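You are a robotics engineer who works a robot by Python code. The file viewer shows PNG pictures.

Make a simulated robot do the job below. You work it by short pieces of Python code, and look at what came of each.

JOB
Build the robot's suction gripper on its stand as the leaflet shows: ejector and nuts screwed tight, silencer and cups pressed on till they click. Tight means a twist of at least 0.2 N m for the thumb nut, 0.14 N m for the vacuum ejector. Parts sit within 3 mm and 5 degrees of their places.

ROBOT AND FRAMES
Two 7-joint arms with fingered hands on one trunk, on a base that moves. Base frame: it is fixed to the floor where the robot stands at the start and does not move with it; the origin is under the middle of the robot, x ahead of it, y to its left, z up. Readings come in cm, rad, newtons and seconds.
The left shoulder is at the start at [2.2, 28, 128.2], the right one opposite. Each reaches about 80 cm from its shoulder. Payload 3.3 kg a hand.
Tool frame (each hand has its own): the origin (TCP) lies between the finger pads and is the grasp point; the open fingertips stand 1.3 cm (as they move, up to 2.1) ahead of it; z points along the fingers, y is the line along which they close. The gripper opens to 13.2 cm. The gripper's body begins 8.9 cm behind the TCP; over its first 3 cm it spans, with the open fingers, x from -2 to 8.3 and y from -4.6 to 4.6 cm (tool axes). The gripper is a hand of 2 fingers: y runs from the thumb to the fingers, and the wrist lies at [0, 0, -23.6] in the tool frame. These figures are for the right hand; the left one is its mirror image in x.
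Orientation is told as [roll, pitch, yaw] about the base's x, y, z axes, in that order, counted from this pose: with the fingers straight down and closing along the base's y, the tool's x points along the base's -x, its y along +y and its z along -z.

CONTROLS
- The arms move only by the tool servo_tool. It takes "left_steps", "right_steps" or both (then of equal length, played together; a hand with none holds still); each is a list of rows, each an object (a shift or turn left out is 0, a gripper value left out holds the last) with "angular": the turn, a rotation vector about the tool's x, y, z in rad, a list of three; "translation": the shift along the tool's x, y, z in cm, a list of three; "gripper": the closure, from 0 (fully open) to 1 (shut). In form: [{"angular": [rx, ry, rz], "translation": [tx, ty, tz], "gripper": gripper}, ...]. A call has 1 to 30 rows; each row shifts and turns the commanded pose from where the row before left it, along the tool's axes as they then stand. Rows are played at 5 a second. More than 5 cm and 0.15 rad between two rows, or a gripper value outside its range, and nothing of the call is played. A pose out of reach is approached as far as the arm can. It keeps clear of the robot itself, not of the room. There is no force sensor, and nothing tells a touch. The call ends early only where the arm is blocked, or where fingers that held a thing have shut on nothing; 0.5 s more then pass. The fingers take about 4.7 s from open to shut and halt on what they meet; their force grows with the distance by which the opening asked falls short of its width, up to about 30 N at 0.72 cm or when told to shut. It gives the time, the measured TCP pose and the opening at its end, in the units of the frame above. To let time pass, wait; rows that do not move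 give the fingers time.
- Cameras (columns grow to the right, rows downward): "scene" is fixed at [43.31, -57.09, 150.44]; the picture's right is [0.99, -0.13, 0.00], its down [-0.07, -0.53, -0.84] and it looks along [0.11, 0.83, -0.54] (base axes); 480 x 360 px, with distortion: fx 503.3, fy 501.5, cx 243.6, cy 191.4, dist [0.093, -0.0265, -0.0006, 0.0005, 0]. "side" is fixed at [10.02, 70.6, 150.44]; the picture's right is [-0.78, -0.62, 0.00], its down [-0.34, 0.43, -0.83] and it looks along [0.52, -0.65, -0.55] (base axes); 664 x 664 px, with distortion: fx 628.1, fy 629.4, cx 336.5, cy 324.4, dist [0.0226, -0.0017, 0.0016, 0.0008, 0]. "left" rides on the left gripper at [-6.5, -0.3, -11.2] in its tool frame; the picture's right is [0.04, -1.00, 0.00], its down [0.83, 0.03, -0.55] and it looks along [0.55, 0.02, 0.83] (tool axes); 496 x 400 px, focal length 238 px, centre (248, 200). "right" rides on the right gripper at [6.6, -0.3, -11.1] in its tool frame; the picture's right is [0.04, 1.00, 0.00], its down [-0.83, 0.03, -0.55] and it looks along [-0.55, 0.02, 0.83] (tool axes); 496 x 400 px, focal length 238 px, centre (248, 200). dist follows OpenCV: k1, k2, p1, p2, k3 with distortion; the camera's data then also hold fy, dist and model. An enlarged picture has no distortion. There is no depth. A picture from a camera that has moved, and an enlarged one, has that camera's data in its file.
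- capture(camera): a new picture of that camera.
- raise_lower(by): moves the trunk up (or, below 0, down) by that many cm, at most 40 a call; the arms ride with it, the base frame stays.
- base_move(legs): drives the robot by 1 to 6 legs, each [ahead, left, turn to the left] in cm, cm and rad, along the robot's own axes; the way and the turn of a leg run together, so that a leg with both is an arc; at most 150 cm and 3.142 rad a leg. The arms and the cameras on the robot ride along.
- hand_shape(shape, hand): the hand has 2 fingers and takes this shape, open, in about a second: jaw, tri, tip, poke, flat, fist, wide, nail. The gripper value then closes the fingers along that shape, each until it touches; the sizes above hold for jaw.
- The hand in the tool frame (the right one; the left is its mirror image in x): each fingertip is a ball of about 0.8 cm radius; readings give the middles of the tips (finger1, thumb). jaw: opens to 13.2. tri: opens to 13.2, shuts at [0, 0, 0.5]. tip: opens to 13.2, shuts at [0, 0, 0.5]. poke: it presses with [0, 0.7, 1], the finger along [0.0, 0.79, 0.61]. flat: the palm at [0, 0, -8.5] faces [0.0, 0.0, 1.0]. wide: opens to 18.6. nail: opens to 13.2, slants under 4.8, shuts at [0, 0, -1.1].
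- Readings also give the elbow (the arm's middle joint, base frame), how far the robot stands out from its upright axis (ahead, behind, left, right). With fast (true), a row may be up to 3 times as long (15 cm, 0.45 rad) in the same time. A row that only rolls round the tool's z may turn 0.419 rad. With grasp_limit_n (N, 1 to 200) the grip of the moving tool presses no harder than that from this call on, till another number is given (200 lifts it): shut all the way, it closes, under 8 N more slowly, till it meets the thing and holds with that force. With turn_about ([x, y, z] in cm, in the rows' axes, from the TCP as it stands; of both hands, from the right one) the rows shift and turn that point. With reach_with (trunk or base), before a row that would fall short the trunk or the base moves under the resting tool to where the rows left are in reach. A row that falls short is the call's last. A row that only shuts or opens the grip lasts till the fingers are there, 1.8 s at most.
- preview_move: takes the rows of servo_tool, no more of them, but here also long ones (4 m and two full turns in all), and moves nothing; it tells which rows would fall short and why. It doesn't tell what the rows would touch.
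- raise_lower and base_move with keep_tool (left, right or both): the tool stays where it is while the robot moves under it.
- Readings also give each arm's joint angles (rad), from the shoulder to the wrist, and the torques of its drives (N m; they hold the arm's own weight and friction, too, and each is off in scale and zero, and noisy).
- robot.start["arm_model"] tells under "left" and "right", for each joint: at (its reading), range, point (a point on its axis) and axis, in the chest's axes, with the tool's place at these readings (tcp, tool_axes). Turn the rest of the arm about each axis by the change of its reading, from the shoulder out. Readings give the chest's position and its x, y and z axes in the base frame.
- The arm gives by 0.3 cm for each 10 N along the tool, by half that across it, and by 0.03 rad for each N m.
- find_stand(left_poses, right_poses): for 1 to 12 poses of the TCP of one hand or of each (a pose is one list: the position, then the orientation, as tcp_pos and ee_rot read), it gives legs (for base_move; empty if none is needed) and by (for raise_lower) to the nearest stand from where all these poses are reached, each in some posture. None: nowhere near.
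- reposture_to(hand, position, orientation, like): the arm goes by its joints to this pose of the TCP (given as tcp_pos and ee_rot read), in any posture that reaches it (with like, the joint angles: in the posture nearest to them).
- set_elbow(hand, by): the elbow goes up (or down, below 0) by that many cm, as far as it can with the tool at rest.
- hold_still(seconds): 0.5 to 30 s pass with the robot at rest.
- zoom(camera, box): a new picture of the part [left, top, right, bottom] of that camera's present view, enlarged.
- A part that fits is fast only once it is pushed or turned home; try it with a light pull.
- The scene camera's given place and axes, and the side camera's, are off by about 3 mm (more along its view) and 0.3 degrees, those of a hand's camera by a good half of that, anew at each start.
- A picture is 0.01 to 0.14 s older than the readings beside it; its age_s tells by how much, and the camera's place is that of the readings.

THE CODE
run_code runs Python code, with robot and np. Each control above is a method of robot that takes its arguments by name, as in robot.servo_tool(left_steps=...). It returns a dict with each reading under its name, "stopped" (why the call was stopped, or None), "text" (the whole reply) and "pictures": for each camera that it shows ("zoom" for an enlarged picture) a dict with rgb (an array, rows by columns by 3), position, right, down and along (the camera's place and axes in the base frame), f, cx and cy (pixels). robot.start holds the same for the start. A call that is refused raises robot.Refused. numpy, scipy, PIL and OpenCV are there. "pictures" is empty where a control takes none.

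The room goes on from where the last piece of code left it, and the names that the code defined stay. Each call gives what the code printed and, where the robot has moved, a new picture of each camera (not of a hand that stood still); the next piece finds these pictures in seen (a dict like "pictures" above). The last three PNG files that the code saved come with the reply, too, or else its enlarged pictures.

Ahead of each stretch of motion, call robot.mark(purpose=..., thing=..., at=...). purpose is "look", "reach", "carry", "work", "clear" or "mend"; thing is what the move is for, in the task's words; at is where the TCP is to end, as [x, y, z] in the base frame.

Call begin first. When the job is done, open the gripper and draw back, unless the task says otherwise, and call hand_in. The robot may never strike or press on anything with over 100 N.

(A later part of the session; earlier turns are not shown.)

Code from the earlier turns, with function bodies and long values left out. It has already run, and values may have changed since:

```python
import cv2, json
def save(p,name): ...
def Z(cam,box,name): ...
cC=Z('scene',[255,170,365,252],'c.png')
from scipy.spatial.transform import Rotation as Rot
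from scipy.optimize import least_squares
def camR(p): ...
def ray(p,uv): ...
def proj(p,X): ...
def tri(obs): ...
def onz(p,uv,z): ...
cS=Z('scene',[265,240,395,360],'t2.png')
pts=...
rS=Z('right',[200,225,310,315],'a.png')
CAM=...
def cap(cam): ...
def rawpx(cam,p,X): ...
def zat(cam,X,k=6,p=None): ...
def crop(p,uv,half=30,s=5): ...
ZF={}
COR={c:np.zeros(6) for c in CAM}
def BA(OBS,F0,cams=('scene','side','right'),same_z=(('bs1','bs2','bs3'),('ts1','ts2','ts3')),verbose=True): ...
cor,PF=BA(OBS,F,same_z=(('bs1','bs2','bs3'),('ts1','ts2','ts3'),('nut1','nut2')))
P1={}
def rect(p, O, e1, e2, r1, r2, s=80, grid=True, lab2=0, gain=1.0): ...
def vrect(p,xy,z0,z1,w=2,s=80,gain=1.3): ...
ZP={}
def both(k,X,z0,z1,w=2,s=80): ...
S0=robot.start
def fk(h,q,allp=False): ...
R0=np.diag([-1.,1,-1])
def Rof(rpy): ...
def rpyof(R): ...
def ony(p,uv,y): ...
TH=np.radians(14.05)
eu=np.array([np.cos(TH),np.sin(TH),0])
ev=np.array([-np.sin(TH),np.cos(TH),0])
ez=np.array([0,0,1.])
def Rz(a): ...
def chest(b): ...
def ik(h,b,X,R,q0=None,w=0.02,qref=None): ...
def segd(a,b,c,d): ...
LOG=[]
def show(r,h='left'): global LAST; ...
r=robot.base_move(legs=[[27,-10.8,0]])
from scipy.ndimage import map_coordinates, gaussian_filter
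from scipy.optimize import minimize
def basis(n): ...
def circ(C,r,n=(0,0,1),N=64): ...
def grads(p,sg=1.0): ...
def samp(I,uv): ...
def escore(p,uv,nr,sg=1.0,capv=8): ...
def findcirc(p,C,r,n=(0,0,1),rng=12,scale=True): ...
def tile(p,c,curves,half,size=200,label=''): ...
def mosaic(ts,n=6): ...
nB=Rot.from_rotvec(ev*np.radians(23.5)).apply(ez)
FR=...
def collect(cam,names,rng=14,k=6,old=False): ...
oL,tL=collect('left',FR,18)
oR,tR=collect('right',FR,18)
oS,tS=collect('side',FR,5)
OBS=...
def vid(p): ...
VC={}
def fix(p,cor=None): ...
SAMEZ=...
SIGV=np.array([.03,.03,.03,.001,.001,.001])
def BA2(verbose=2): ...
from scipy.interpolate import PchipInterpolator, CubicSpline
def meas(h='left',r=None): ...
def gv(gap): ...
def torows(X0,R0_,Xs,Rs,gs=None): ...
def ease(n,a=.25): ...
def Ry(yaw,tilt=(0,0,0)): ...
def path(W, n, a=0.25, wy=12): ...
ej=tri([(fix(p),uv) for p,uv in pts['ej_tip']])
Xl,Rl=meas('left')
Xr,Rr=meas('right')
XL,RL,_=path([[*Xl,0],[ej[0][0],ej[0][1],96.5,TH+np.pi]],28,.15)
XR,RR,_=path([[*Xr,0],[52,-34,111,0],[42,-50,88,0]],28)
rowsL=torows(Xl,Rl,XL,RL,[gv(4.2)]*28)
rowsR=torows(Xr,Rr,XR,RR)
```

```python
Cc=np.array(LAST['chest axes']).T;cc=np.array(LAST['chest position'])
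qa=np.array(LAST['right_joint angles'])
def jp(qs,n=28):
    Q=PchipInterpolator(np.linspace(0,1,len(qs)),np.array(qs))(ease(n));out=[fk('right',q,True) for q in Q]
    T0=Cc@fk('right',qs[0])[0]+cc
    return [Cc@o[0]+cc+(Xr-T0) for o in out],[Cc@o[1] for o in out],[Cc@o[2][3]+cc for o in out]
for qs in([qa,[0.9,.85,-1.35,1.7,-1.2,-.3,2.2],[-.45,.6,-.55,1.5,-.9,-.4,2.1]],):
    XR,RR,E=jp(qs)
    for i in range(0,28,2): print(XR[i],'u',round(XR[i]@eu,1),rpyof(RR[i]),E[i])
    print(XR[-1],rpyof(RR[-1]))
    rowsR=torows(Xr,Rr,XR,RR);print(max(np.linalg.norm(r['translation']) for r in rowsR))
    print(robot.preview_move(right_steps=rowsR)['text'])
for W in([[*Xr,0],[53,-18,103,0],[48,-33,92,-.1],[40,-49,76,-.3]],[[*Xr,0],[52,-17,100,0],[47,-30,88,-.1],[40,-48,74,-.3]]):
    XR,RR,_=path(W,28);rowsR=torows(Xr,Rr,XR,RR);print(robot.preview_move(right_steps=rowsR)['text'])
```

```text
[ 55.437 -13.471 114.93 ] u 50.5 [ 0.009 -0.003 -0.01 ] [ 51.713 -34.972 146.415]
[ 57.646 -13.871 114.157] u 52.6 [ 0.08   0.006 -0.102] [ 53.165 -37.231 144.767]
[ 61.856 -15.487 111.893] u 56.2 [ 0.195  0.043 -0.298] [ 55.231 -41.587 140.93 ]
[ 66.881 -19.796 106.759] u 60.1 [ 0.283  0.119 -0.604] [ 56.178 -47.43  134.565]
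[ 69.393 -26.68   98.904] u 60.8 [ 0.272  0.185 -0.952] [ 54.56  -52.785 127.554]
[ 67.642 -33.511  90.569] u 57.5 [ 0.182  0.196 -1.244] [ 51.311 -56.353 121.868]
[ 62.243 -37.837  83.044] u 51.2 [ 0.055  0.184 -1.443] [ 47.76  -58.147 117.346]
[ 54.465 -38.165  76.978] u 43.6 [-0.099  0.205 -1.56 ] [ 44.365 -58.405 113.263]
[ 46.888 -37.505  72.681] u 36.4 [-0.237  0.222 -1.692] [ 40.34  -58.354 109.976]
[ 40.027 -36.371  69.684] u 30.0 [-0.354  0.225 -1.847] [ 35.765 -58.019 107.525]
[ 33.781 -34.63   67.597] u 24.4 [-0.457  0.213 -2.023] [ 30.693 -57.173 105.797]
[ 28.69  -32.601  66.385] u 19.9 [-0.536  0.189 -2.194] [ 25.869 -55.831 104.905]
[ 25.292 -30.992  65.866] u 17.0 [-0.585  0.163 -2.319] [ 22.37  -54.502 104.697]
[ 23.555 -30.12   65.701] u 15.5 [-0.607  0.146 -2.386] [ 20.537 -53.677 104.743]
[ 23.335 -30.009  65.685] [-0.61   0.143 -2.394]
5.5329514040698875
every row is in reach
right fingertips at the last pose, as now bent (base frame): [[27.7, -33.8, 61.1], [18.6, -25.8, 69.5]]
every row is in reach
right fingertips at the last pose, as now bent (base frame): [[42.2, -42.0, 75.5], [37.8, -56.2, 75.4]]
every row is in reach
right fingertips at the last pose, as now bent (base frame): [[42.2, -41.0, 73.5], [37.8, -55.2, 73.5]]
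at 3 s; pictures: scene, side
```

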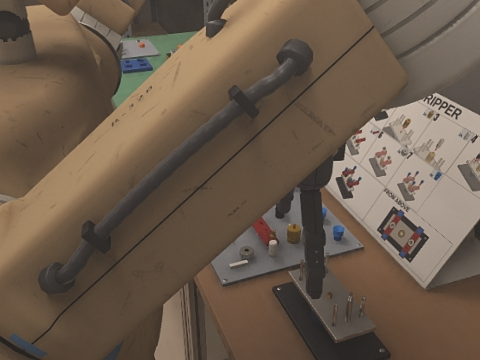

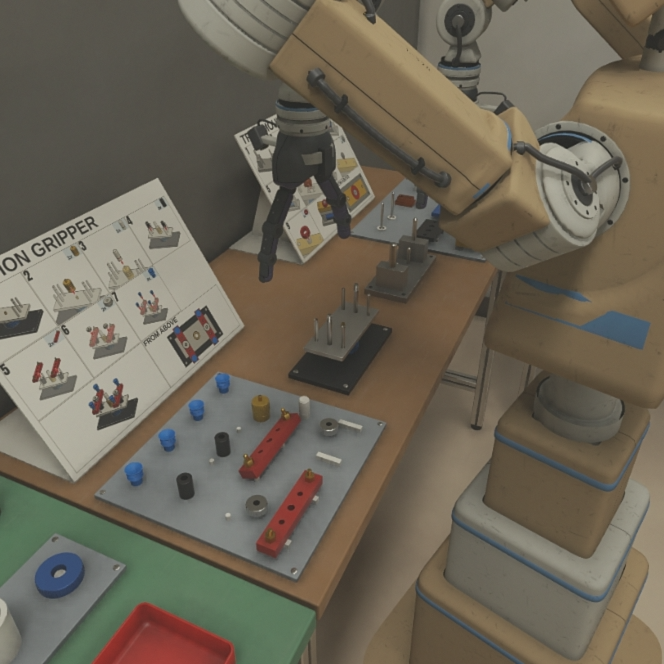

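```python
EJ=ej[0].copy()
XL,RL,Q=path([[*Xl,0],[EJ[0],EJ[1],94.0,TH+np.pi]],28,.15)
XR,RR,_=path([[*Xr,0],[53,-18,103,0],[48,-33,92,-.1],[40,-49,76,-.3]],28)
rowsL=torows(Xl,Rl,XL,RL,[gv(4.2)]*28);rowsR=torows(Xr,Rr,XR,RR)
print(robot.preview_move(left_steps=rowsL,right_steps=rowsR)['text'])
robot.mark(purpose='reach',thing='vacuum ejector',at=[float(EJ[0]),float(EJ[1]),89.3])
r=robot.servo_tool(left_steps=rowsL,right_steps=rowsR);print(r['text']);show(r)
CMD=Q[-1].copy();print(CMD)
```

```text
every row is in reach
left fingertips at the last pose, as now bent (base frame): [[65.6, 14.1, 93.6], [62.0, 28.6, 93.6]]
right fingertips at the last pose, as now bent (base frame): [[42.2, -42.0, 75.5], [37.8, -56.2, 75.4]]
clock: 9.4
left_tcp_pos: [63.83, 21.23, 94.13]
left_ee_rot: [-0.006, -0.002, -2.896]
left_finger_gap: 4.21
left_shape: jaw
left_fingertips: [[-0.01, 2.92, 0.53], [-0.03, -3.01, 0.48]]
left_joint angles: [1.857, 0.737, -2.147, 1.887, -1.147, 0.077, 1.351]
left_joint torques: [12.07, -1.16, 5.21, -0.28, 0.07, 0.01, -0.01]
left_elbow: [52.15, 35.39, 133.03]
right_tcp_pos: [39.99, -49.07, 75.87]
right_ee_rot: [0.004, 0.0, -0.296]
right_finger_gap: 13.2
right_shape: jaw
right_fingertips: [[-0.04, 7.33, 0.61], [-0.01, -7.43, 0.54]]
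right_joint angles: [0.96, 1.255, -2.138, 2.122, -0.517, -0.675, 0.822]
right_joint torques: [5.75, 4.95, 1.83, 2.41, 0.0, 0.02, 0.01]
right_elbow: [37.45, -65.33, 120.16]
left joints allow a turn about the tool's z of: [4.363, -1.745]
right joints allow a turn about the tool's z of: [2.094, -3.84]
trunk travel left (down, up): [-56.3, 19.8]
robot x, y, heading: [26.88, -10.46, 0.003]
stands out: [41.5, 29.4, 53.1, 62.0]
chest position: [27.62, -10.47, 127.99]
chest axes: [[0.9999, 0.0003, -0.0115], [-0.0003, 1.0, 0.0005], [0.0115, -0.0005, 0.9999]]
t 9.4 stop None pos [63.83, 21.23, 94.13] rot [-0.006, -0.002, -2.896] gap 4.21 tips [[-0.01, 2.92, 0.53], [-0.03, -3.01, 0.48]]
   q [1.857, 0.737, -2.147, 1.887, -1.147, 0.077, 1.351] tau [12.07, -1.16, 5.21, -0.28, 0.07, 0.01, -0.01]
[63.826 21.382 94.     3.387  0.     0.   ]
at 9 s; pictures: scene, right, left, side
```

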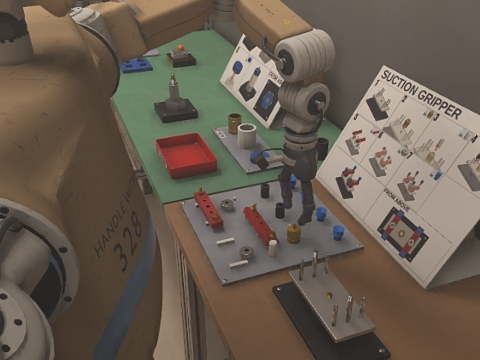

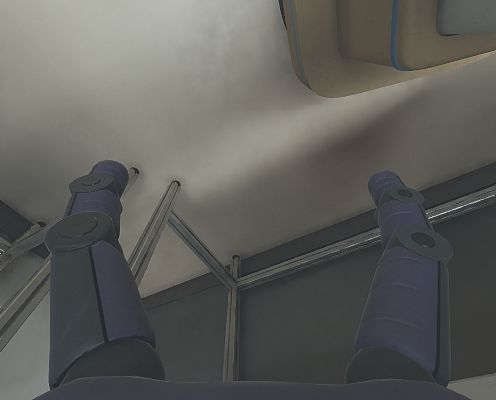

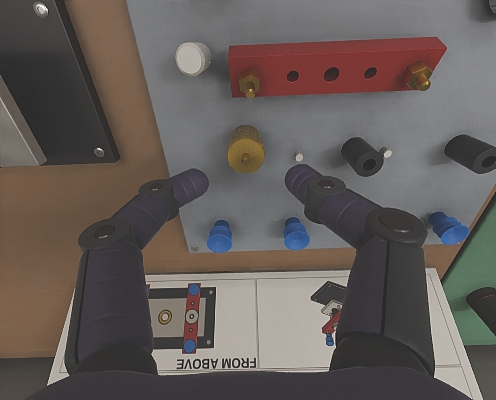

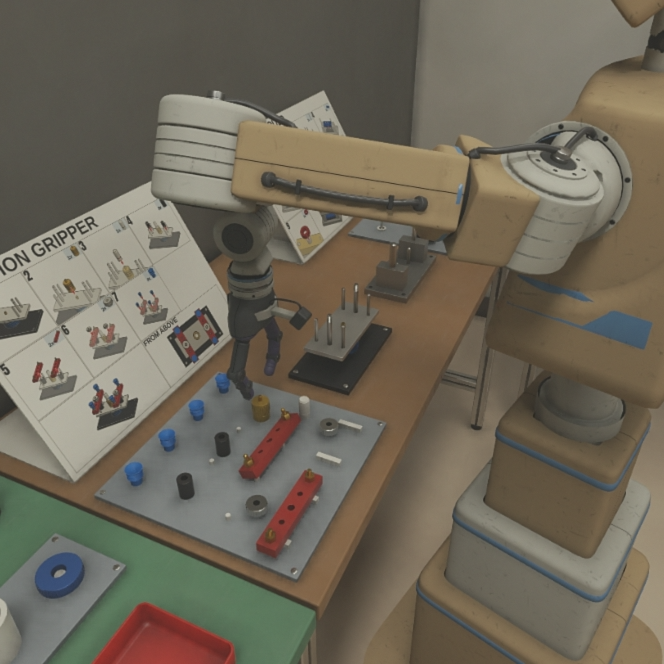

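```python
oL,tL=collect('left',FR,12)
save(mosaic(tL),'a.png')
for n,z,c in oL: print(n,c-proj(fix(z),PF[n]))
X,R=meas()
def tips(r=None):
    r=LAST if r is None else r;X,R=meas('left',r);return X+np.array(r['left_fingertips'])@R.T
def draw(z,curves,col=(0,255,0),im=None,gain=1.0):
    q=fix(z)
    if im is None: im=(255*(z['rgb']/255.)**(1/gain)).astype(np.uint8)
    for cv in curves:
        for w in proj(q,np.atleast_2d(cv))-.5:
            if abs(w).max()<5000: cv2.circle(im,(int(round(w[0]*8)),int(round(w[1]*8))),5,col,-1,cv2.LINE_AA,3)
    return im
def balls(z,r=.8): return [circ(t,r,t-fix(z)['position'],40) for t in tips()]
z=zat('side',X+[0,0,2.5],5);save(draw(z,balls(z),gain=1.5),'b.png')
z=zat('scene',X+[0,0,1],5);save(cv2.resize(draw(z,balls(z),gain=1.5),None,fx=2,fy=2),'c.png')
```

```text
bs1 [-18.701  10.818]
bs2 [-11.87   13.679]
ts2 [-18.543   5.049]
barB_c [-11.787   2.56 ]
barB_h1 [-11.367   5.92 ]
barB_h2 [-12.286  10.227]
sil_top [9.954 9.995]
sp1 [ 4.63  12.936]
cup1 [-23.344   4.291]
cup2 [-28.236   4.317]
cup3 [ 8.838 -4.674]
cup4 [ 6.635 -3.17 ]
at 9 s; pictures: a.png, b.png, c.png
```

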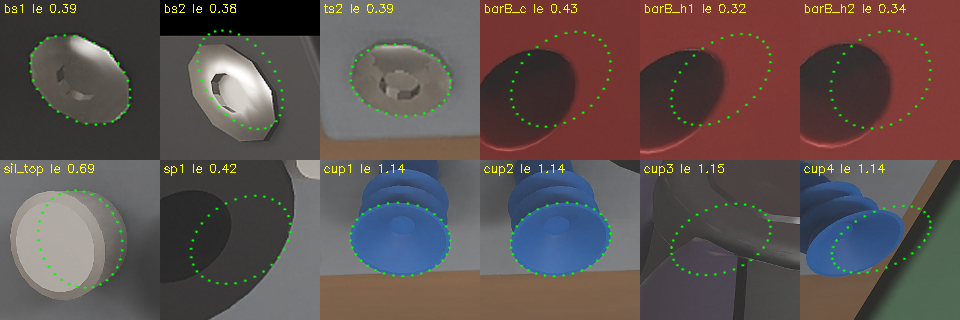

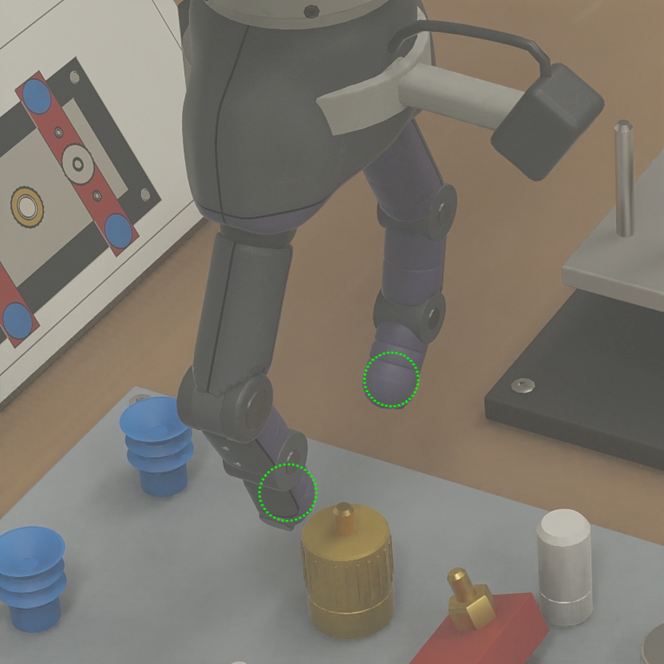

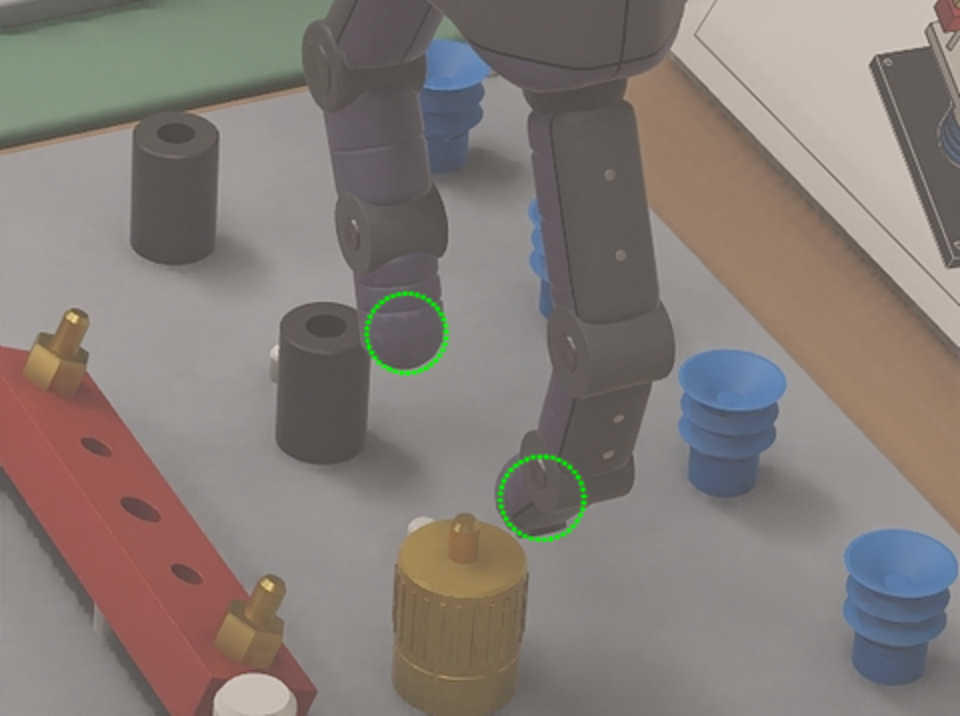

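```python
oL,tL=collect('left',[n for n in FR if n not in('cup3',)],45)
save(mosaic(tL),'a.png')
for n,z,c in oL: print(n,c-proj(fix(z),PF[n])); z['sig']=0.8
OBS+=oL
BA2()
pc=cap('left');q=fix(pc)
im=rect(q,X,R[:,1],-R[:,2],(-8,8),(-2,9),60,gain=1.5);save(im,'b.png')
z=zat('left',X+[0,0,-1],2.5);save(cv2.resize(draw(z,balls(z),gain=1.5),None,fx=2,fy=2),'c.png')
```

```text
bs1 [-18.7    10.818]
bs2 [-20.464  27.055]
ts2 [-18.54    5.041]
barB_c [-44.827  19.787]
barB_h1 [-47.451  20.085]
barB_h2 [-40.784  19.922]
sil_top [-36.255  24.601]
sp1 [-41.216  10.494]
cup1 [-23.346   4.293]
cup2 [-28.229   4.309]
cup4 [-38.477   3.574]
rms 0.3433107313629067 outl []
scene [-0.032  0.278 -0.44 ] [-0.335  1.671 -0.346] sd [0.108 0.131 0.155] [0.846 1.078 0.873]
side [ 0.03  -0.361 -0.036] [ 2.812 -0.754 -2.302] sd [0.099 0.129 0.149] [0.815 1.06  0.942]
left [ 0.053  0.024 -0.022] [-0.236  1.012  0.326] sd [0.029 0.072 0.106] [0.978 0.993 1.108]
right [-0.263  0.055  0.368] [-1.662  2.418  0.622] sd [0.068 0.082 0.12 ] [1.035 1.193 1.116]
right [ 21.65  -3.4  126.26] [ 0.02  -0.015  0.023] [0.056 0.535 0.094]
left [ 63.65  17.12 126.63] [-0.007 -0.014  0.027] [-0.177  0.026 -0.214]
right [ 48.61 -13.67 126.15] [-0.032  0.018 -0.018] [-0.384 -0.079  0.033]
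left [ 57.54  19.88 105.18] [ 0.009  0.015 -0.028] [0.128 0.179 0.283]
barA_c [47.501 32.621 88.968] [0.039 0.041 0.129]
barA_h1 [46.92  34.951 88.967] [0.041 0.044 0.129]
barA_h2 [48.086 30.281 88.967] [0.038 0.039 0.129]
barB_c [58.099 25.485 88.585] [0.031 0.032 0.129]
barB_h1 [57.528 27.823 88.573] [0.031 0.034 0.129]
barB_h2 [58.672 23.148 88.577] [0.03  0.03  0.129]
bs1 [67.149  9.84  87.064] [0.034 0.033 0.129]
bs2 [58.398  7.646 87.065] [0.032 0.033 0.129]
bs3 [62.774 -9.852 87.067] [0.045 0.052 0.13 ]
bs4 [71.534 -7.655 87.064] [0.05  0.052 0.13 ]
cup1 [72.944 20.584 89.371] [0.038 0.033 0.13 ]
cup2 [71.238 27.394 89.371] [0.037 0.036 0.13 ]
cup3 [69.54  34.201 89.371] [0.041 0.043 0.13 ]
cup4 [67.834 41.013 89.372] [0.041 0.049 0.13 ]
nut1 [53.838 17.462 88.387] [0.032 0.03  0.129]
nut2 [51.765 34.429 88.385] [0.037 0.042 0.129]
sil_top [58.933 17.08  90.195] [0.029 0.028 0.128]
sp1 [62.87  29.959 89.779] [0.032 0.035 0.129]
sp2 [60.976 38.158 89.778] [0.037 0.045 0.129]
ts1 [49.03  11.286 86.846] [0.036 0.033 0.129]
ts2 [76.602 18.197 86.845] [0.045 0.036 0.13 ]
ts3 [42.348 37.946 86.847] [0.046 0.049 0.13 ]
at 9 s; pictures: a.png, b.png, c.png
```

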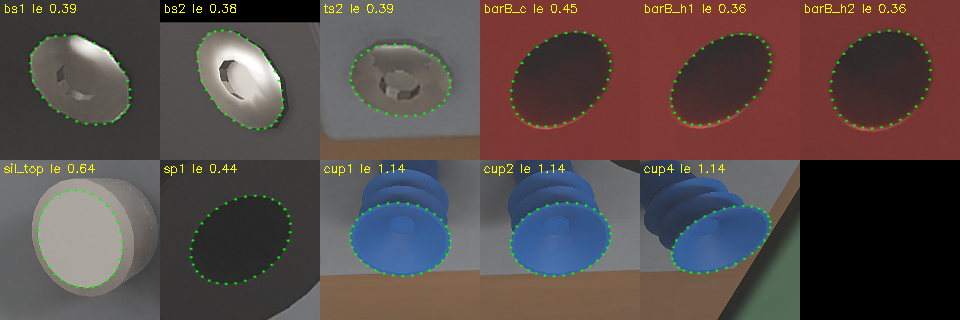

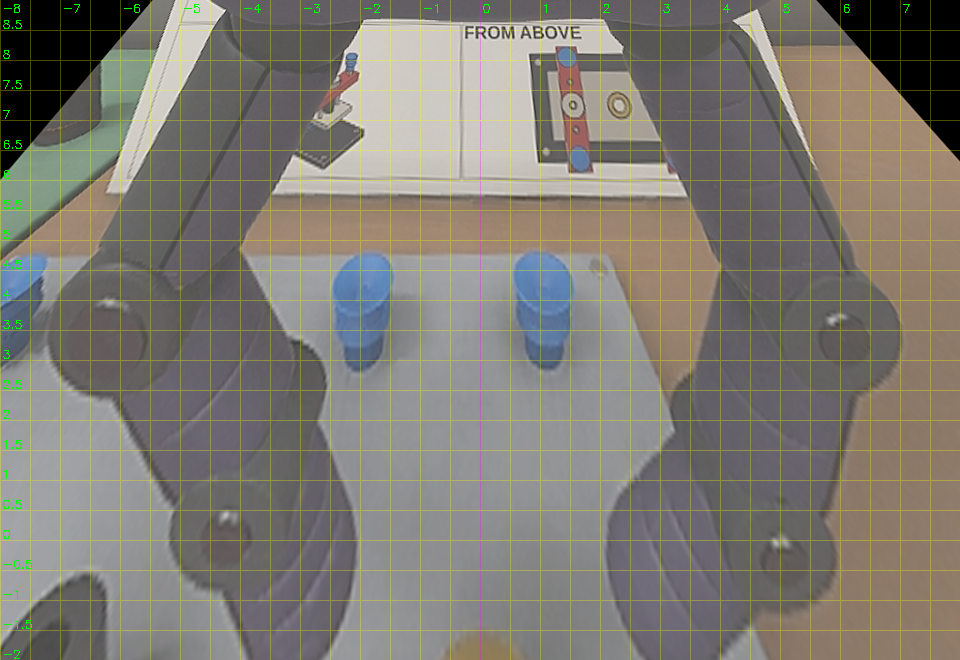

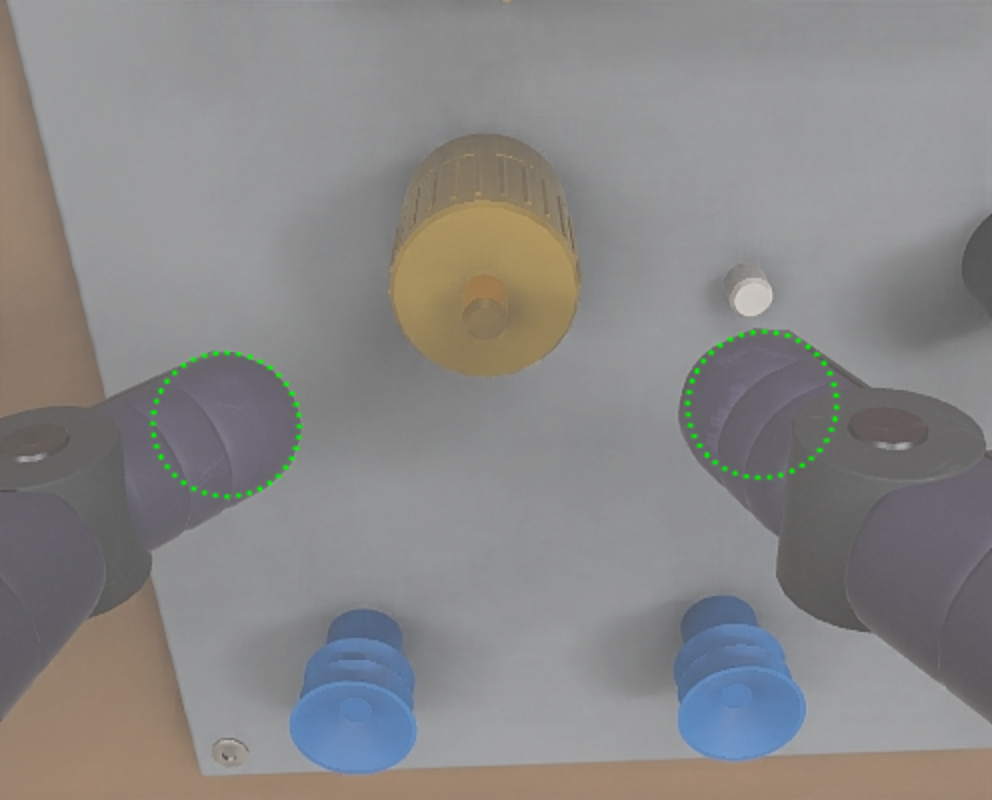

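```python
# outline models, z from the part's bottom: ('c',r,z0,z1) cylinder sides, ('o',r,z) full rim, ('n',r,z) near half rim
MOD={'ej':[('c',1.3,.15,1.0),('c',1.35,1.4,2.8),('n',1.3,.05),('f',1.28,3.15),('c',.29,3.25,3.9),('o',.21,4.1),('n',.29,3.2)],
'sil':[('c',.8,.1,3.1),('n',.8,.04),('o',.65,3.4),('n',.8,3.2)],
'sp':[('c',1.0,.1,2.9),('n',1.0,.04),('o',.44,3.0),('f',.99,2.97)],
'nut':[('c',1.37,.5,1.4),('o',.43,1.6),('f',1.3,1.58)],
'cup':[('o',1.15,2.57),('c',.75,.1,.7),('n',.75,.04)],
'stud':[('c',.39,.3,5.4),('n',.39,0),('o',.295,5.7)],
'pin':[('c',.29,.3,4.3),('n',.29,0),('o',.19,4.6)],
'ctr':[('c',.39,.1,.7),('n',.39,0),('o',.295,.9)],
'barb':[('c',.29,.9,1.45),('o',.21,1.7),('n',.29,.8)]}
def outline(m,C,n,cam):
    n=n/np.linalg.norm(n);P=[];T=[]
    for e in MOD[m]:
        w=cam-C;w=w-n*(w@n);D=np.linalg.norm(w);w=w/D;s=np.cross(n,w);r=e[1];a0=np.arccos(min(1,r/D))
        if e[0]=='c':
            if D<r*1.5: continue
            for sg in(1,-1):
                for z in np.linspace(e[2],e[3],max(4,int((e[3]-e[2])*6))): P.append(C+n*z+r*(w*np.cos(a0)+sg*s*np.sin(a0)));T.append(n)
        else:
            N=int(10+r*16);A=np.linspace(0,2*np.pi,N,endpoint=False) if e[0]=='o' else np.linspace(-a0,a0,N*2//3)*.92 if e[0]=='n' else np.pi+np.linspace(-1,1,N*2//3)*1.45
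            for a in A: P.append(C+n*e[2]+r*(w*np.cos(a)+s*np.sin(a)));T.append(-w*np.sin(a)+s*np.cos(a))
    return np.array(P),np.array(T)
def fingers(r=None):
    r=LAST if r is None else r;X,R=meas('left',r);S=[]
    for t in r['left_fingertips']:
        sg=np.sign(t[1]);a=abs(t[1]);K=np.array([[0,a,t[2]],[0,a+1.3,-1.4],[0,3.3+.65*a,-4.5],[0,2.8,-9.]])*[1,sg,1]
        for i in range(3): S+=[X+R@(K[i]+(K[i+1]-K[i])*u) for u in np.linspace(0,1,6)]
    return np.array(S)
def visible(P,cam,S,rad=.98):
    if S is None: return np.ones(len(P),bool)
    d=cam-P;d/=np.linalg.norm(d,axis=1)[:,None];w=S[None]-P[:,None];t=np.maximum((w*d[:,None]).sum(2),0)
    return (np.linalg.norm(w-t[...,None]*d[:,None],axis=2)>rad).all(1)
def edgefit(fn,x0,sig,views,rngs=(.25,.15,.08,.05,.04),S=None,verbose=True):
    x=np.array(x0,float);x0=x.copy();Q=[fix(z) for z in views];sig=np.array(sig,float)
    for rg in rngs:
        tg=[]
        for z,q in zip(views,Q):
            P,T=fn(x,q['position']);uv=proj(q,P);t=proj(q,P+.01*T)-uv;nr=np.stack([t[:,1],-t[:,0]],1);nr/=np.linalg.norm(nr,axis=1)[:,None]+1e-12
            ppc=q['f']/((P.mean(0)-q['position'])@q['along']);k=max(2.0,rg*ppc);o=np.arange(-k,k+.01,.25)
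            U=uv[:,None]+o[None,:,None]*nr[:,None];gx,gy=grads(z);g=np.linalg.norm(samp(gx,U)*nr[:,None,:1]+samp(gy,U)*nr[:,None,1:],axis=-1)
            pk=np.zeros_like(g);pk[:,1:-1]=np.where((g[:,1:-1]>=g[:,:-2])&(g[:,1:-1]>g[:,2:]),g[:,1:-1],0)
            j=(np.sqrt(pk)*np.exp(-.5*(o/k/1.0)**2)).argmax(1);gm=pk[np.arange(len(j)),j];H,Wd=z['rgb'].shape[:2]
            ok=(gm>1.5)&visible(P,q['position'],z.get('S',S))&(uv[:,0]>3)&(uv[:,1]>3)&(uv[:,0]<Wd-3)&(uv[:,1]<H-3)
            tg.append((uv+o[j,None]*nr,nr,ok*np.minimum(1,gm/5)**.5/max(.5,.015*ppc)))
        def res(x):
            return np.concatenate([((proj(q,fn(x,q['position'])[0])-u)*nr).sum(1)*w for q,(u,nr,w) in zip(Q,tg)]+[(x-x0)/sig])
        s=least_squares(res,x,loss='cauchy',f_scale=max(1,rg/.05),x_scale=sig);x=s.x
    if verbose: print('   fit n',[int((w>0).sum()) for _,_,w in tg],'med',np.median(np.abs(s.fun[s.fun!=0])).round(2),'sd',np.sqrt(np.diag(np.linalg.inv(s.jac.T@s.jac))))
    return x
def viewfit(fn,x,views,size=400,S=None,gain=1.3,pad=1.35):
    ts=[]
    for z in views:
        q=fix(z);P,T=fn(x,q['position']);uv=proj(q,P);c=(uv.max(0)+uv.min(0))/2
        t=tile(dict(rgb=(255*(z['rgb']/255.)**(1/gain)).astype(np.uint8)),c,[uv[visible(P,q['position'],z.get('S',S))]],np.abs(uv-c).max()*pad,size,z['cam']);ts.append(t)
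    return np.hstack(ts)
def rfn(m): return lambda x,cam: outline(m,x[:3],np.array([x[3],x[4],1.]),cam)
def views(X,kl=3,cams=('left','scene','side'),kf=6):
    V=[zat(c,X,kl if c=='left' else kf) for c in cams]
    for z in V: z['S']=fingers()
    return V
ZT=86.79
EJ=tri([(fix(p),uv) for p,uv in pts['ej_tip']])[0];print(EJ)
V=views([EJ[0],EJ[1],89],5)
x=edgefit(rfn('ej'),[EJ[0],EJ[1],ZT,0,0],[.3,.3,.3,.05,.05],V);print(x)
save(viewfit(rfn('ej'),x,V),'a.png')
def standfn(x,cam,which=('ctr','L','R')):
    u=np.array([np.cos(x[3]),np.sin(x[3]),0]);v=np.cross(ez,u);C=x[:3];o=[]
    if 'ctr' in which: o.append(outline('ctr',C,ez,cam))
    for k,sg in(('L',1),('R',-1)):
        if k in which:
            o.append(outline('stud',C+sg*x[4]*v,ez,cam))
            for s2 in(1,-1): o.append(outline('pin',C+sg*x[4]*v+s2*x[5]*u,ez,cam))
    return np.vstack([a[0] for a in o]),np.vstack([a[1] for a in o])
c0=tri([(fix(p),uv) for p,uv in pts['center_top']])[0]
VS=[zat('side',c0+[0,0,1.5],6),zat('scene',c0+[0,0,1.5],4),rS]
xs=edgefit(standfn,[c0[0],c0[1],c0[2]-.9,TH,5.4,2.4],[.3,.3,.3,.03,.1,.1],VS);print(xs,np.degrees(xs[3]))
save(viewfit(standfn,xs,VS[:2],700,pad=1.1),'b.png')
```

```text
[63.951 21.209 90.888]
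   fit n [94, 94, 86] med 0.5 sd [0.005 0.004 0.004 0.002 0.002]
[63.95  21.216 86.779  0.002  0.001]
   fit n [414, 425, 432] med 0.92 sd [0.001 0.002 0.003 0.    0.002 0.002]
[64.984 -0.012 91.6    0.245  5.413  2.409] 14.054513318287496
at 9 s; pictures: a.png, b.png
```

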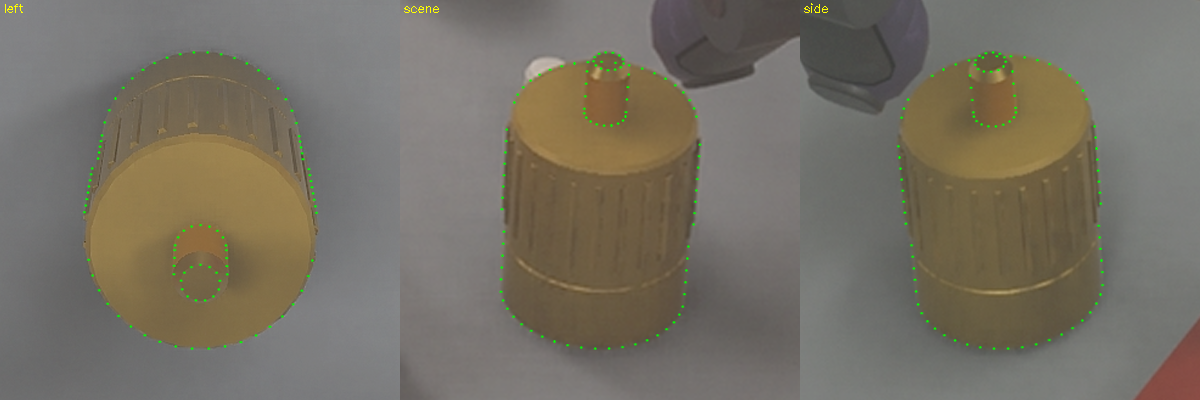

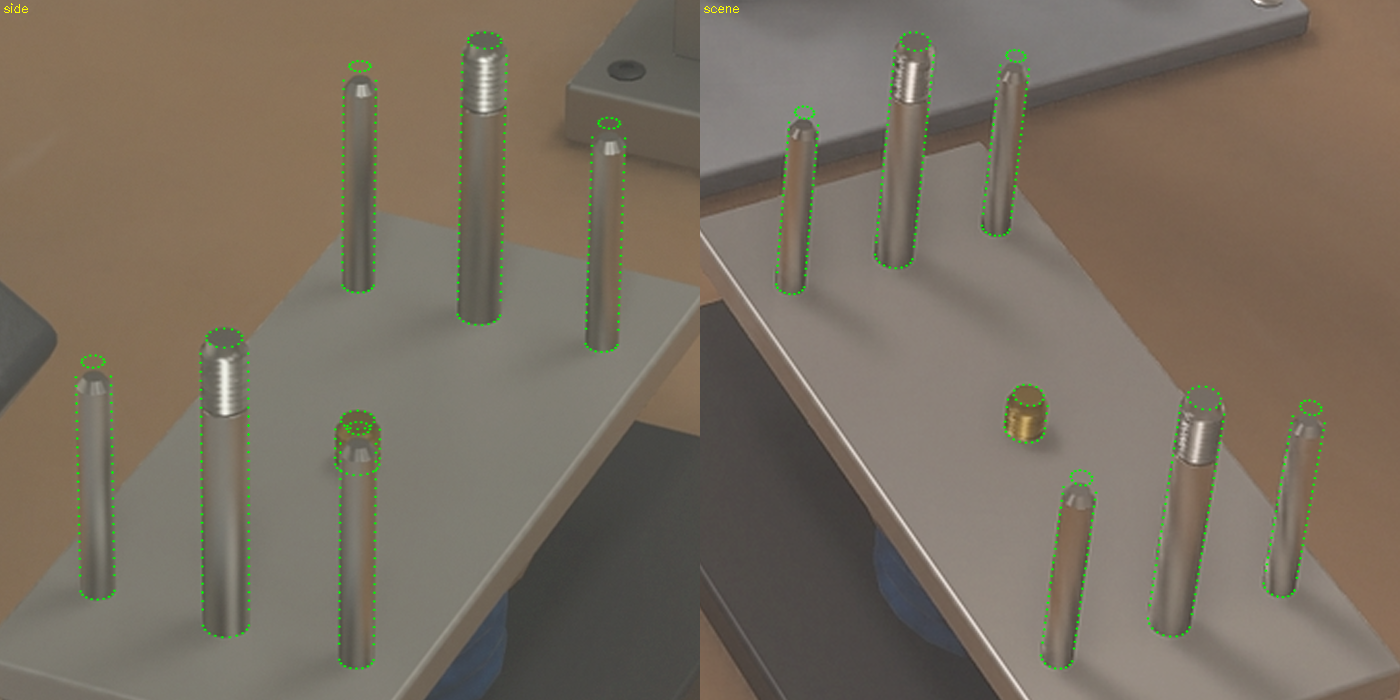

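```python
MOD['pin']=[('c',.29,.3,4.0),('n',.29,0),('o',.19,4.3)]
YAW=TH+np.pi
def cur():
    global YAW
    X,R=meas();e=LAST['left_ee_rot'];y=YAW+((e[2]-YAW+np.pi)%(2*np.pi)-np.pi)
    for _ in range(4):
        t=Rot.from_matrix(R@(Rz(y)@R0).T).as_rotvec();y+=t[2]
    return np.array([*X,y,t[0],t[1]])
def mark(p,t,at): robot.mark(purpose=p,thing=t,at=[round(float(v),2) for v in at[:3]])
def full(w): return np.array(list(w)+[0]*(6-len(w)),float)
def play(Q,gs=None,lim=None,prev=False,quiet=False):
    global YAW,LAST
    c=cur();Q=np.array([full(q) for q in Q])
    rows=torows(c[:3],Ry(c[3],[c[4],c[5],0]),Q[:,:3],[Ry(q[3],[q[4],q[5],0]) for q in Q],gs)
    for d in rows:
        if np.abs(d['translation']).max()<1e-7: del d['translation']
        if np.abs(d['angular']).max()<1e-7: del d['angular']
    if prev: print(robot.preview_move(left_steps=rows)['text']);return
    kw={} if lim is None else dict(grasp_limit_n=lim)
    r=robot.servo_tool(left_steps=rows,**kw);YAW=Q[-1][3]
    if quiet: LAST=r;LOG.append({k:v for k,v in r.items() if k!='pictures'})
    else: show(r);print('   err',cur()-Q[-1])
    if r['stopped']: print('STOPPED',r['stopped'])
    return r
def go(W,n,g=None,a=.3,**k):
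    Q=path([cur()]+[full(w) for w in W],n,a)[2];return play(Q,None if g is None else g if isinstance(g,list) else [g]*n,**k)
def grip(G,lim,tol=.05):
    G=full(G);e=cur()-G
    if np.abs(e[:3]).max()>tol: return play([G,G],[1,1],lim)
    c=cur();return play([c],[1],lim)
EJ=x[:3].copy()
G=[EJ[0],EJ[1],89.88,TH+np.pi]
mark('reach','vacuum ejector',G)
go([G],6,gv(3.7))
```

```text
t 11.0 stop None pos [64.02, 21.33, 89.74] rot [0.003, -0.001, -2.895] gap 3.81 tips [[-0.04, 2.64, 0.46], [0.03, -2.71, 0.54]]
   q [1.74, 0.724, -2.164, 1.817, -1.068, 0.002, 1.302] tau [12.07, -0.55, 5.01, 0.4, 0.15, -0.12, 0.08]
   err [ 0.07   0.114 -0.14   0.001 -0.003  0.   ]
at 11 s; pictures: scene, left, side
```

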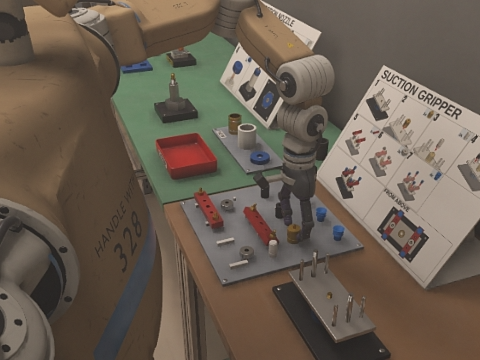

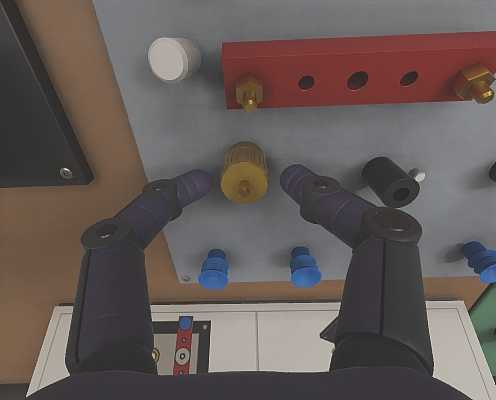

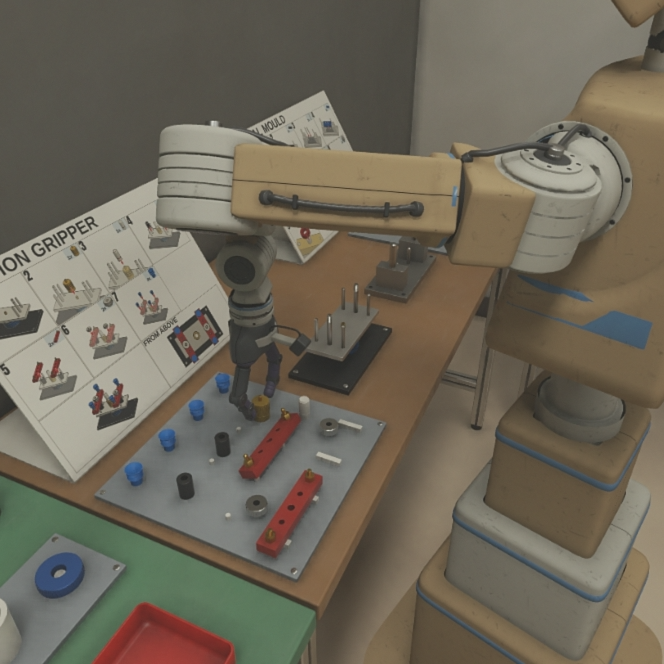

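```python
X0_,R0_=meas('left',S0);pL0=S0['pictures']['left']
CM_t=R0_.T@(pL0['position']-X0_);CM_R=R0_.T@camR(pL0);print(CM_t)
def tcp_of(p):
    R=camR(p)@CM_R.T;return p['position']-R@CM_t,R
for p,lg in((OBS[-1][1],LOG[1]),(cap('left'),LOG[2]),(seen['left'],LOG[2])):
    X,R=tcp_of(p);print(X,rpyof(R),lg['left_tcp_pos'],lg['left_ee_rot'])
oL,tL=collect('left',['bs1','ts2','barB_c','barB_h1','barB_h2','sil_top','sp1','cup1','cup2'],20,4)
save(mosaic(tL),'a.png')
for n,z,c in oL: print(n,c-proj(fix(z),PF[n])); z['sig']=0.7
OBS+=oL;BA2(1)
V=views([EJ[0],EJ[1],89],3)
x=edgefit(rfn('ej'),[EJ[0],EJ[1],ZT,0,0],[.3,.3,.3,.05,.05],V);print(x)
X,R=meas();print('in tool',R.T@(x[:3]-X))
save(viewfit(rfn('ej'),x,V),'b.png')
```

```text
[ -6.669  -0.199 -11.176]
[64.011 21.357 93.983] [-0.007 -0.003 -2.898] [63.83, 21.23, 94.13] [-0.006, -0.002, -2.896]
[64.117 21.513 89.963] [-0.    -0.002 -2.895] [64.02, 21.33, 89.74] [0.003, -0.001, -2.895]
[64.117 21.513 89.963] [-0.    -0.002 -2.895] [64.02, 21.33, 89.74] [0.003, -0.001, -2.895]
bs1 [1.949 1.82 ]
ts2 [2.756 2.571]
barB_c [ 6.456 -1.904]
barB_h1 [ 8.882 -2.537]
barB_h2 [ 5.064 -1.368]
sil_top [ 1.615 -0.583]
sp1 [8.02  1.033]
cup1 [3.219 2.678]
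cup2 [4.746 2.606]
rms 0.33103555838019066 outl []
scene [-0.02   0.266 -0.34 ] [-0.307  1.523 -0.473] sd [0.106 0.13  0.143] [0.837 1.069 0.853]
side [ 0.038 -0.369  0.042] [ 2.727 -0.955 -2.402] sd [0.097 0.127 0.138] [0.788 1.044 0.908]
left [0.051 0.019 0.01 ] [-0.129  0.431  0.44 ] sd [0.027 0.071 0.106] [0.883 0.959 1.066]
right [-0.229  0.069  0.399] [-1.625  2.589  0.518] sd [0.064 0.081 0.119] [1.021 1.182 1.111]
right [ 21.65  -3.4  126.26] [ 0.018 -0.011  0.027] [-0.086  0.417  0.103]
left [ 63.65  17.12 126.63] [-0.006 -0.01   0.021] [-0.242  0.415 -0.649]
right [ 48.61 -13.67 126.15] [-0.028  0.014 -0.021] [-0.231  0.053  0.004]
left [ 57.54  19.88 105.18] [ 0.021  0.022 -0.066] [-0.     0.946  0.041]
left [ 57.62  20.08 101.15] [-0.012 -0.01   0.027] [ 0.215 -1.449  0.707]
bs2 [58.395  7.671 87.089] [0.03  0.03  0.128]
ts1 [49.037 11.305 86.872] [0.032 0.031 0.128]
   fit n [94, 77, 76] med 0.48 sd [0.005 0.005 0.004 0.002 0.002]
[63.943 21.226 86.803  0.001 -0.   ]
in tool [-0.097  0.073  2.937]
at 11 s; pictures: a.png, b.png
```

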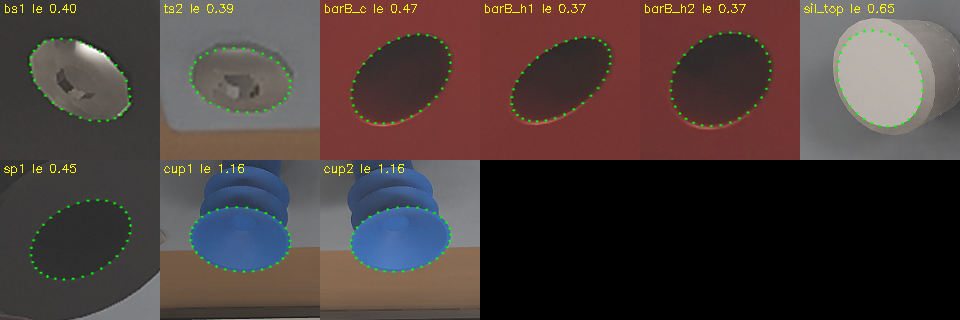

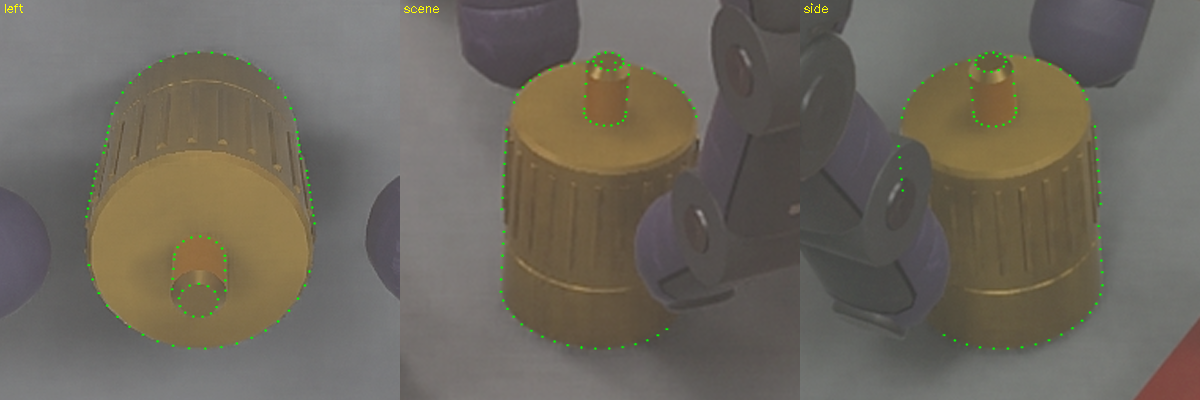

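```python
def slim(p): return {k:p[k] for k in('position','right','down','along')}
lv=[]
for o in OBS:
    if o[1]['cam']=='left' and (not lv or vid(lv[-1])!=vid(o[1])): lv.append(o[1])
PAIRS=[(S0,slim(pL0))]+[(LOG[i],slim(lv[i])) for i in range(3)]
def rawmeas(r): return np.array(r['left_tcp_pos'],float),Rof(r['left_ee_rot'])
def updCM():
    global CM_t,CM_R
    Rs=[rawmeas(r)[1].T@camR(p) for r,p in PAIRS];CM_R=Rot.from_matrix(Rs).mean().as_matrix()
    ts=np.array([(camR(p)@CM_R.T).T@(p['position']-rawmeas(r)[0]) for r,p in PAIRS])
    w=len(ts)/.1**2;w0=1/.03**2;CM_t=(ts.mean(0)*w+np.array([-6.5,-.3,-11.2])*w0)/(w+w0);return ts
print(updCM(),CM_t,CM_R.T)
for r,p in PAIRS: X,R=tcp_of(p);print(X,rpyof(R))
def meas(h='left',r=None): return tcp_of(PAIRS[-1][1])
def note(r,quiet=False):
    global LAST
    LAST=r;d={k:v for k,v in r.items() if k!='pictures'};LOG.append(d);PAIRS.append((d,slim(cap('left'))))
    if not quiet: print('t',r['clock'],'stop',r['stopped'],'gap',r['left_finger_gap'],'tips',r['left_fingertips'],'\n   q',r['left_joint angles'],'tau',r['left_joint torques'])
def play(Q,gs=None,lim=None,prev=False,quiet=False,c=None):
    global YAW,CMD
    c=cur() if c is None else c;Q=np.array([full(q) for q in Q])
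    rows=torows(c[:3],Ry(c[3],[c[4],c[5],0]),Q[:,:3],[Ry(q[3],[q[4],q[5],0]) for q in Q],gs)
    for d in rows:
        for k in('translation','angular'): d[k]=[0. if abs(v)<1e-7 else v for v in d[k]]
    if prev: print(robot.preview_move(left_steps=rows)['text']);return
    kw={} if lim is None else dict(grasp_limit_n=lim)
    r=robot.servo_tool(left_steps=rows,**kw);YAW=Q[-1][3];CMD=Q[-1].copy();note(r,quiet)
    if not quiet: print('   at',cur(),'err',cur()-Q[-1])
    if r['stopped']: print('STOPPED',r['stopped'])
    return r
X,R=meas();print('in tool',R.T@(x[:3]-X), cur())
z=zat('left',X+[0,0,-.5],3);save(cv2.resize(draw(z,balls(z),gain=1.5),None,fx=2,fy=2),'a.png')
z=zat('side',X,6);save(cv2.resize(draw(z,balls(z),gain=1.5)[180:480,180:480],None,fx=3,fy=3),'b.png')
z=zat('scene',X,6);save(cv2.resize(draw(z,balls(z),gain=1.5)[40:320,100:380],None,fx=3,fy=3),'c.png')
```

```text
[[ -6.668  -0.198 -11.177]
 [ -6.576  -0.375 -11.091]
 [ -6.461  -0.277 -11.03 ]
 [ -6.529  -0.352 -11.4  ]] [ -6.515  -0.3   -11.193] [[ 0.041 -0.999  0.   ]
 [ 0.832  0.034 -0.553]
 [ 0.553  0.023  0.833]]
[ 30.232  27.882 115.393] [-0.001  0.001  0.002]
[ 57.131  17.395 115.438] [-0.002  0.     0.   ]
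[63.888 21.222 93.967] [-0.006 -0.003 -2.897]
[63.994 21.377 89.947] [ 0.    -0.002 -2.894]
in tool [-0.082  0.132  3.143] [63.994 21.377 89.947  3.389 -0.001  0.001]
at 11 s; pictures: a.png, b.png, c.png
```

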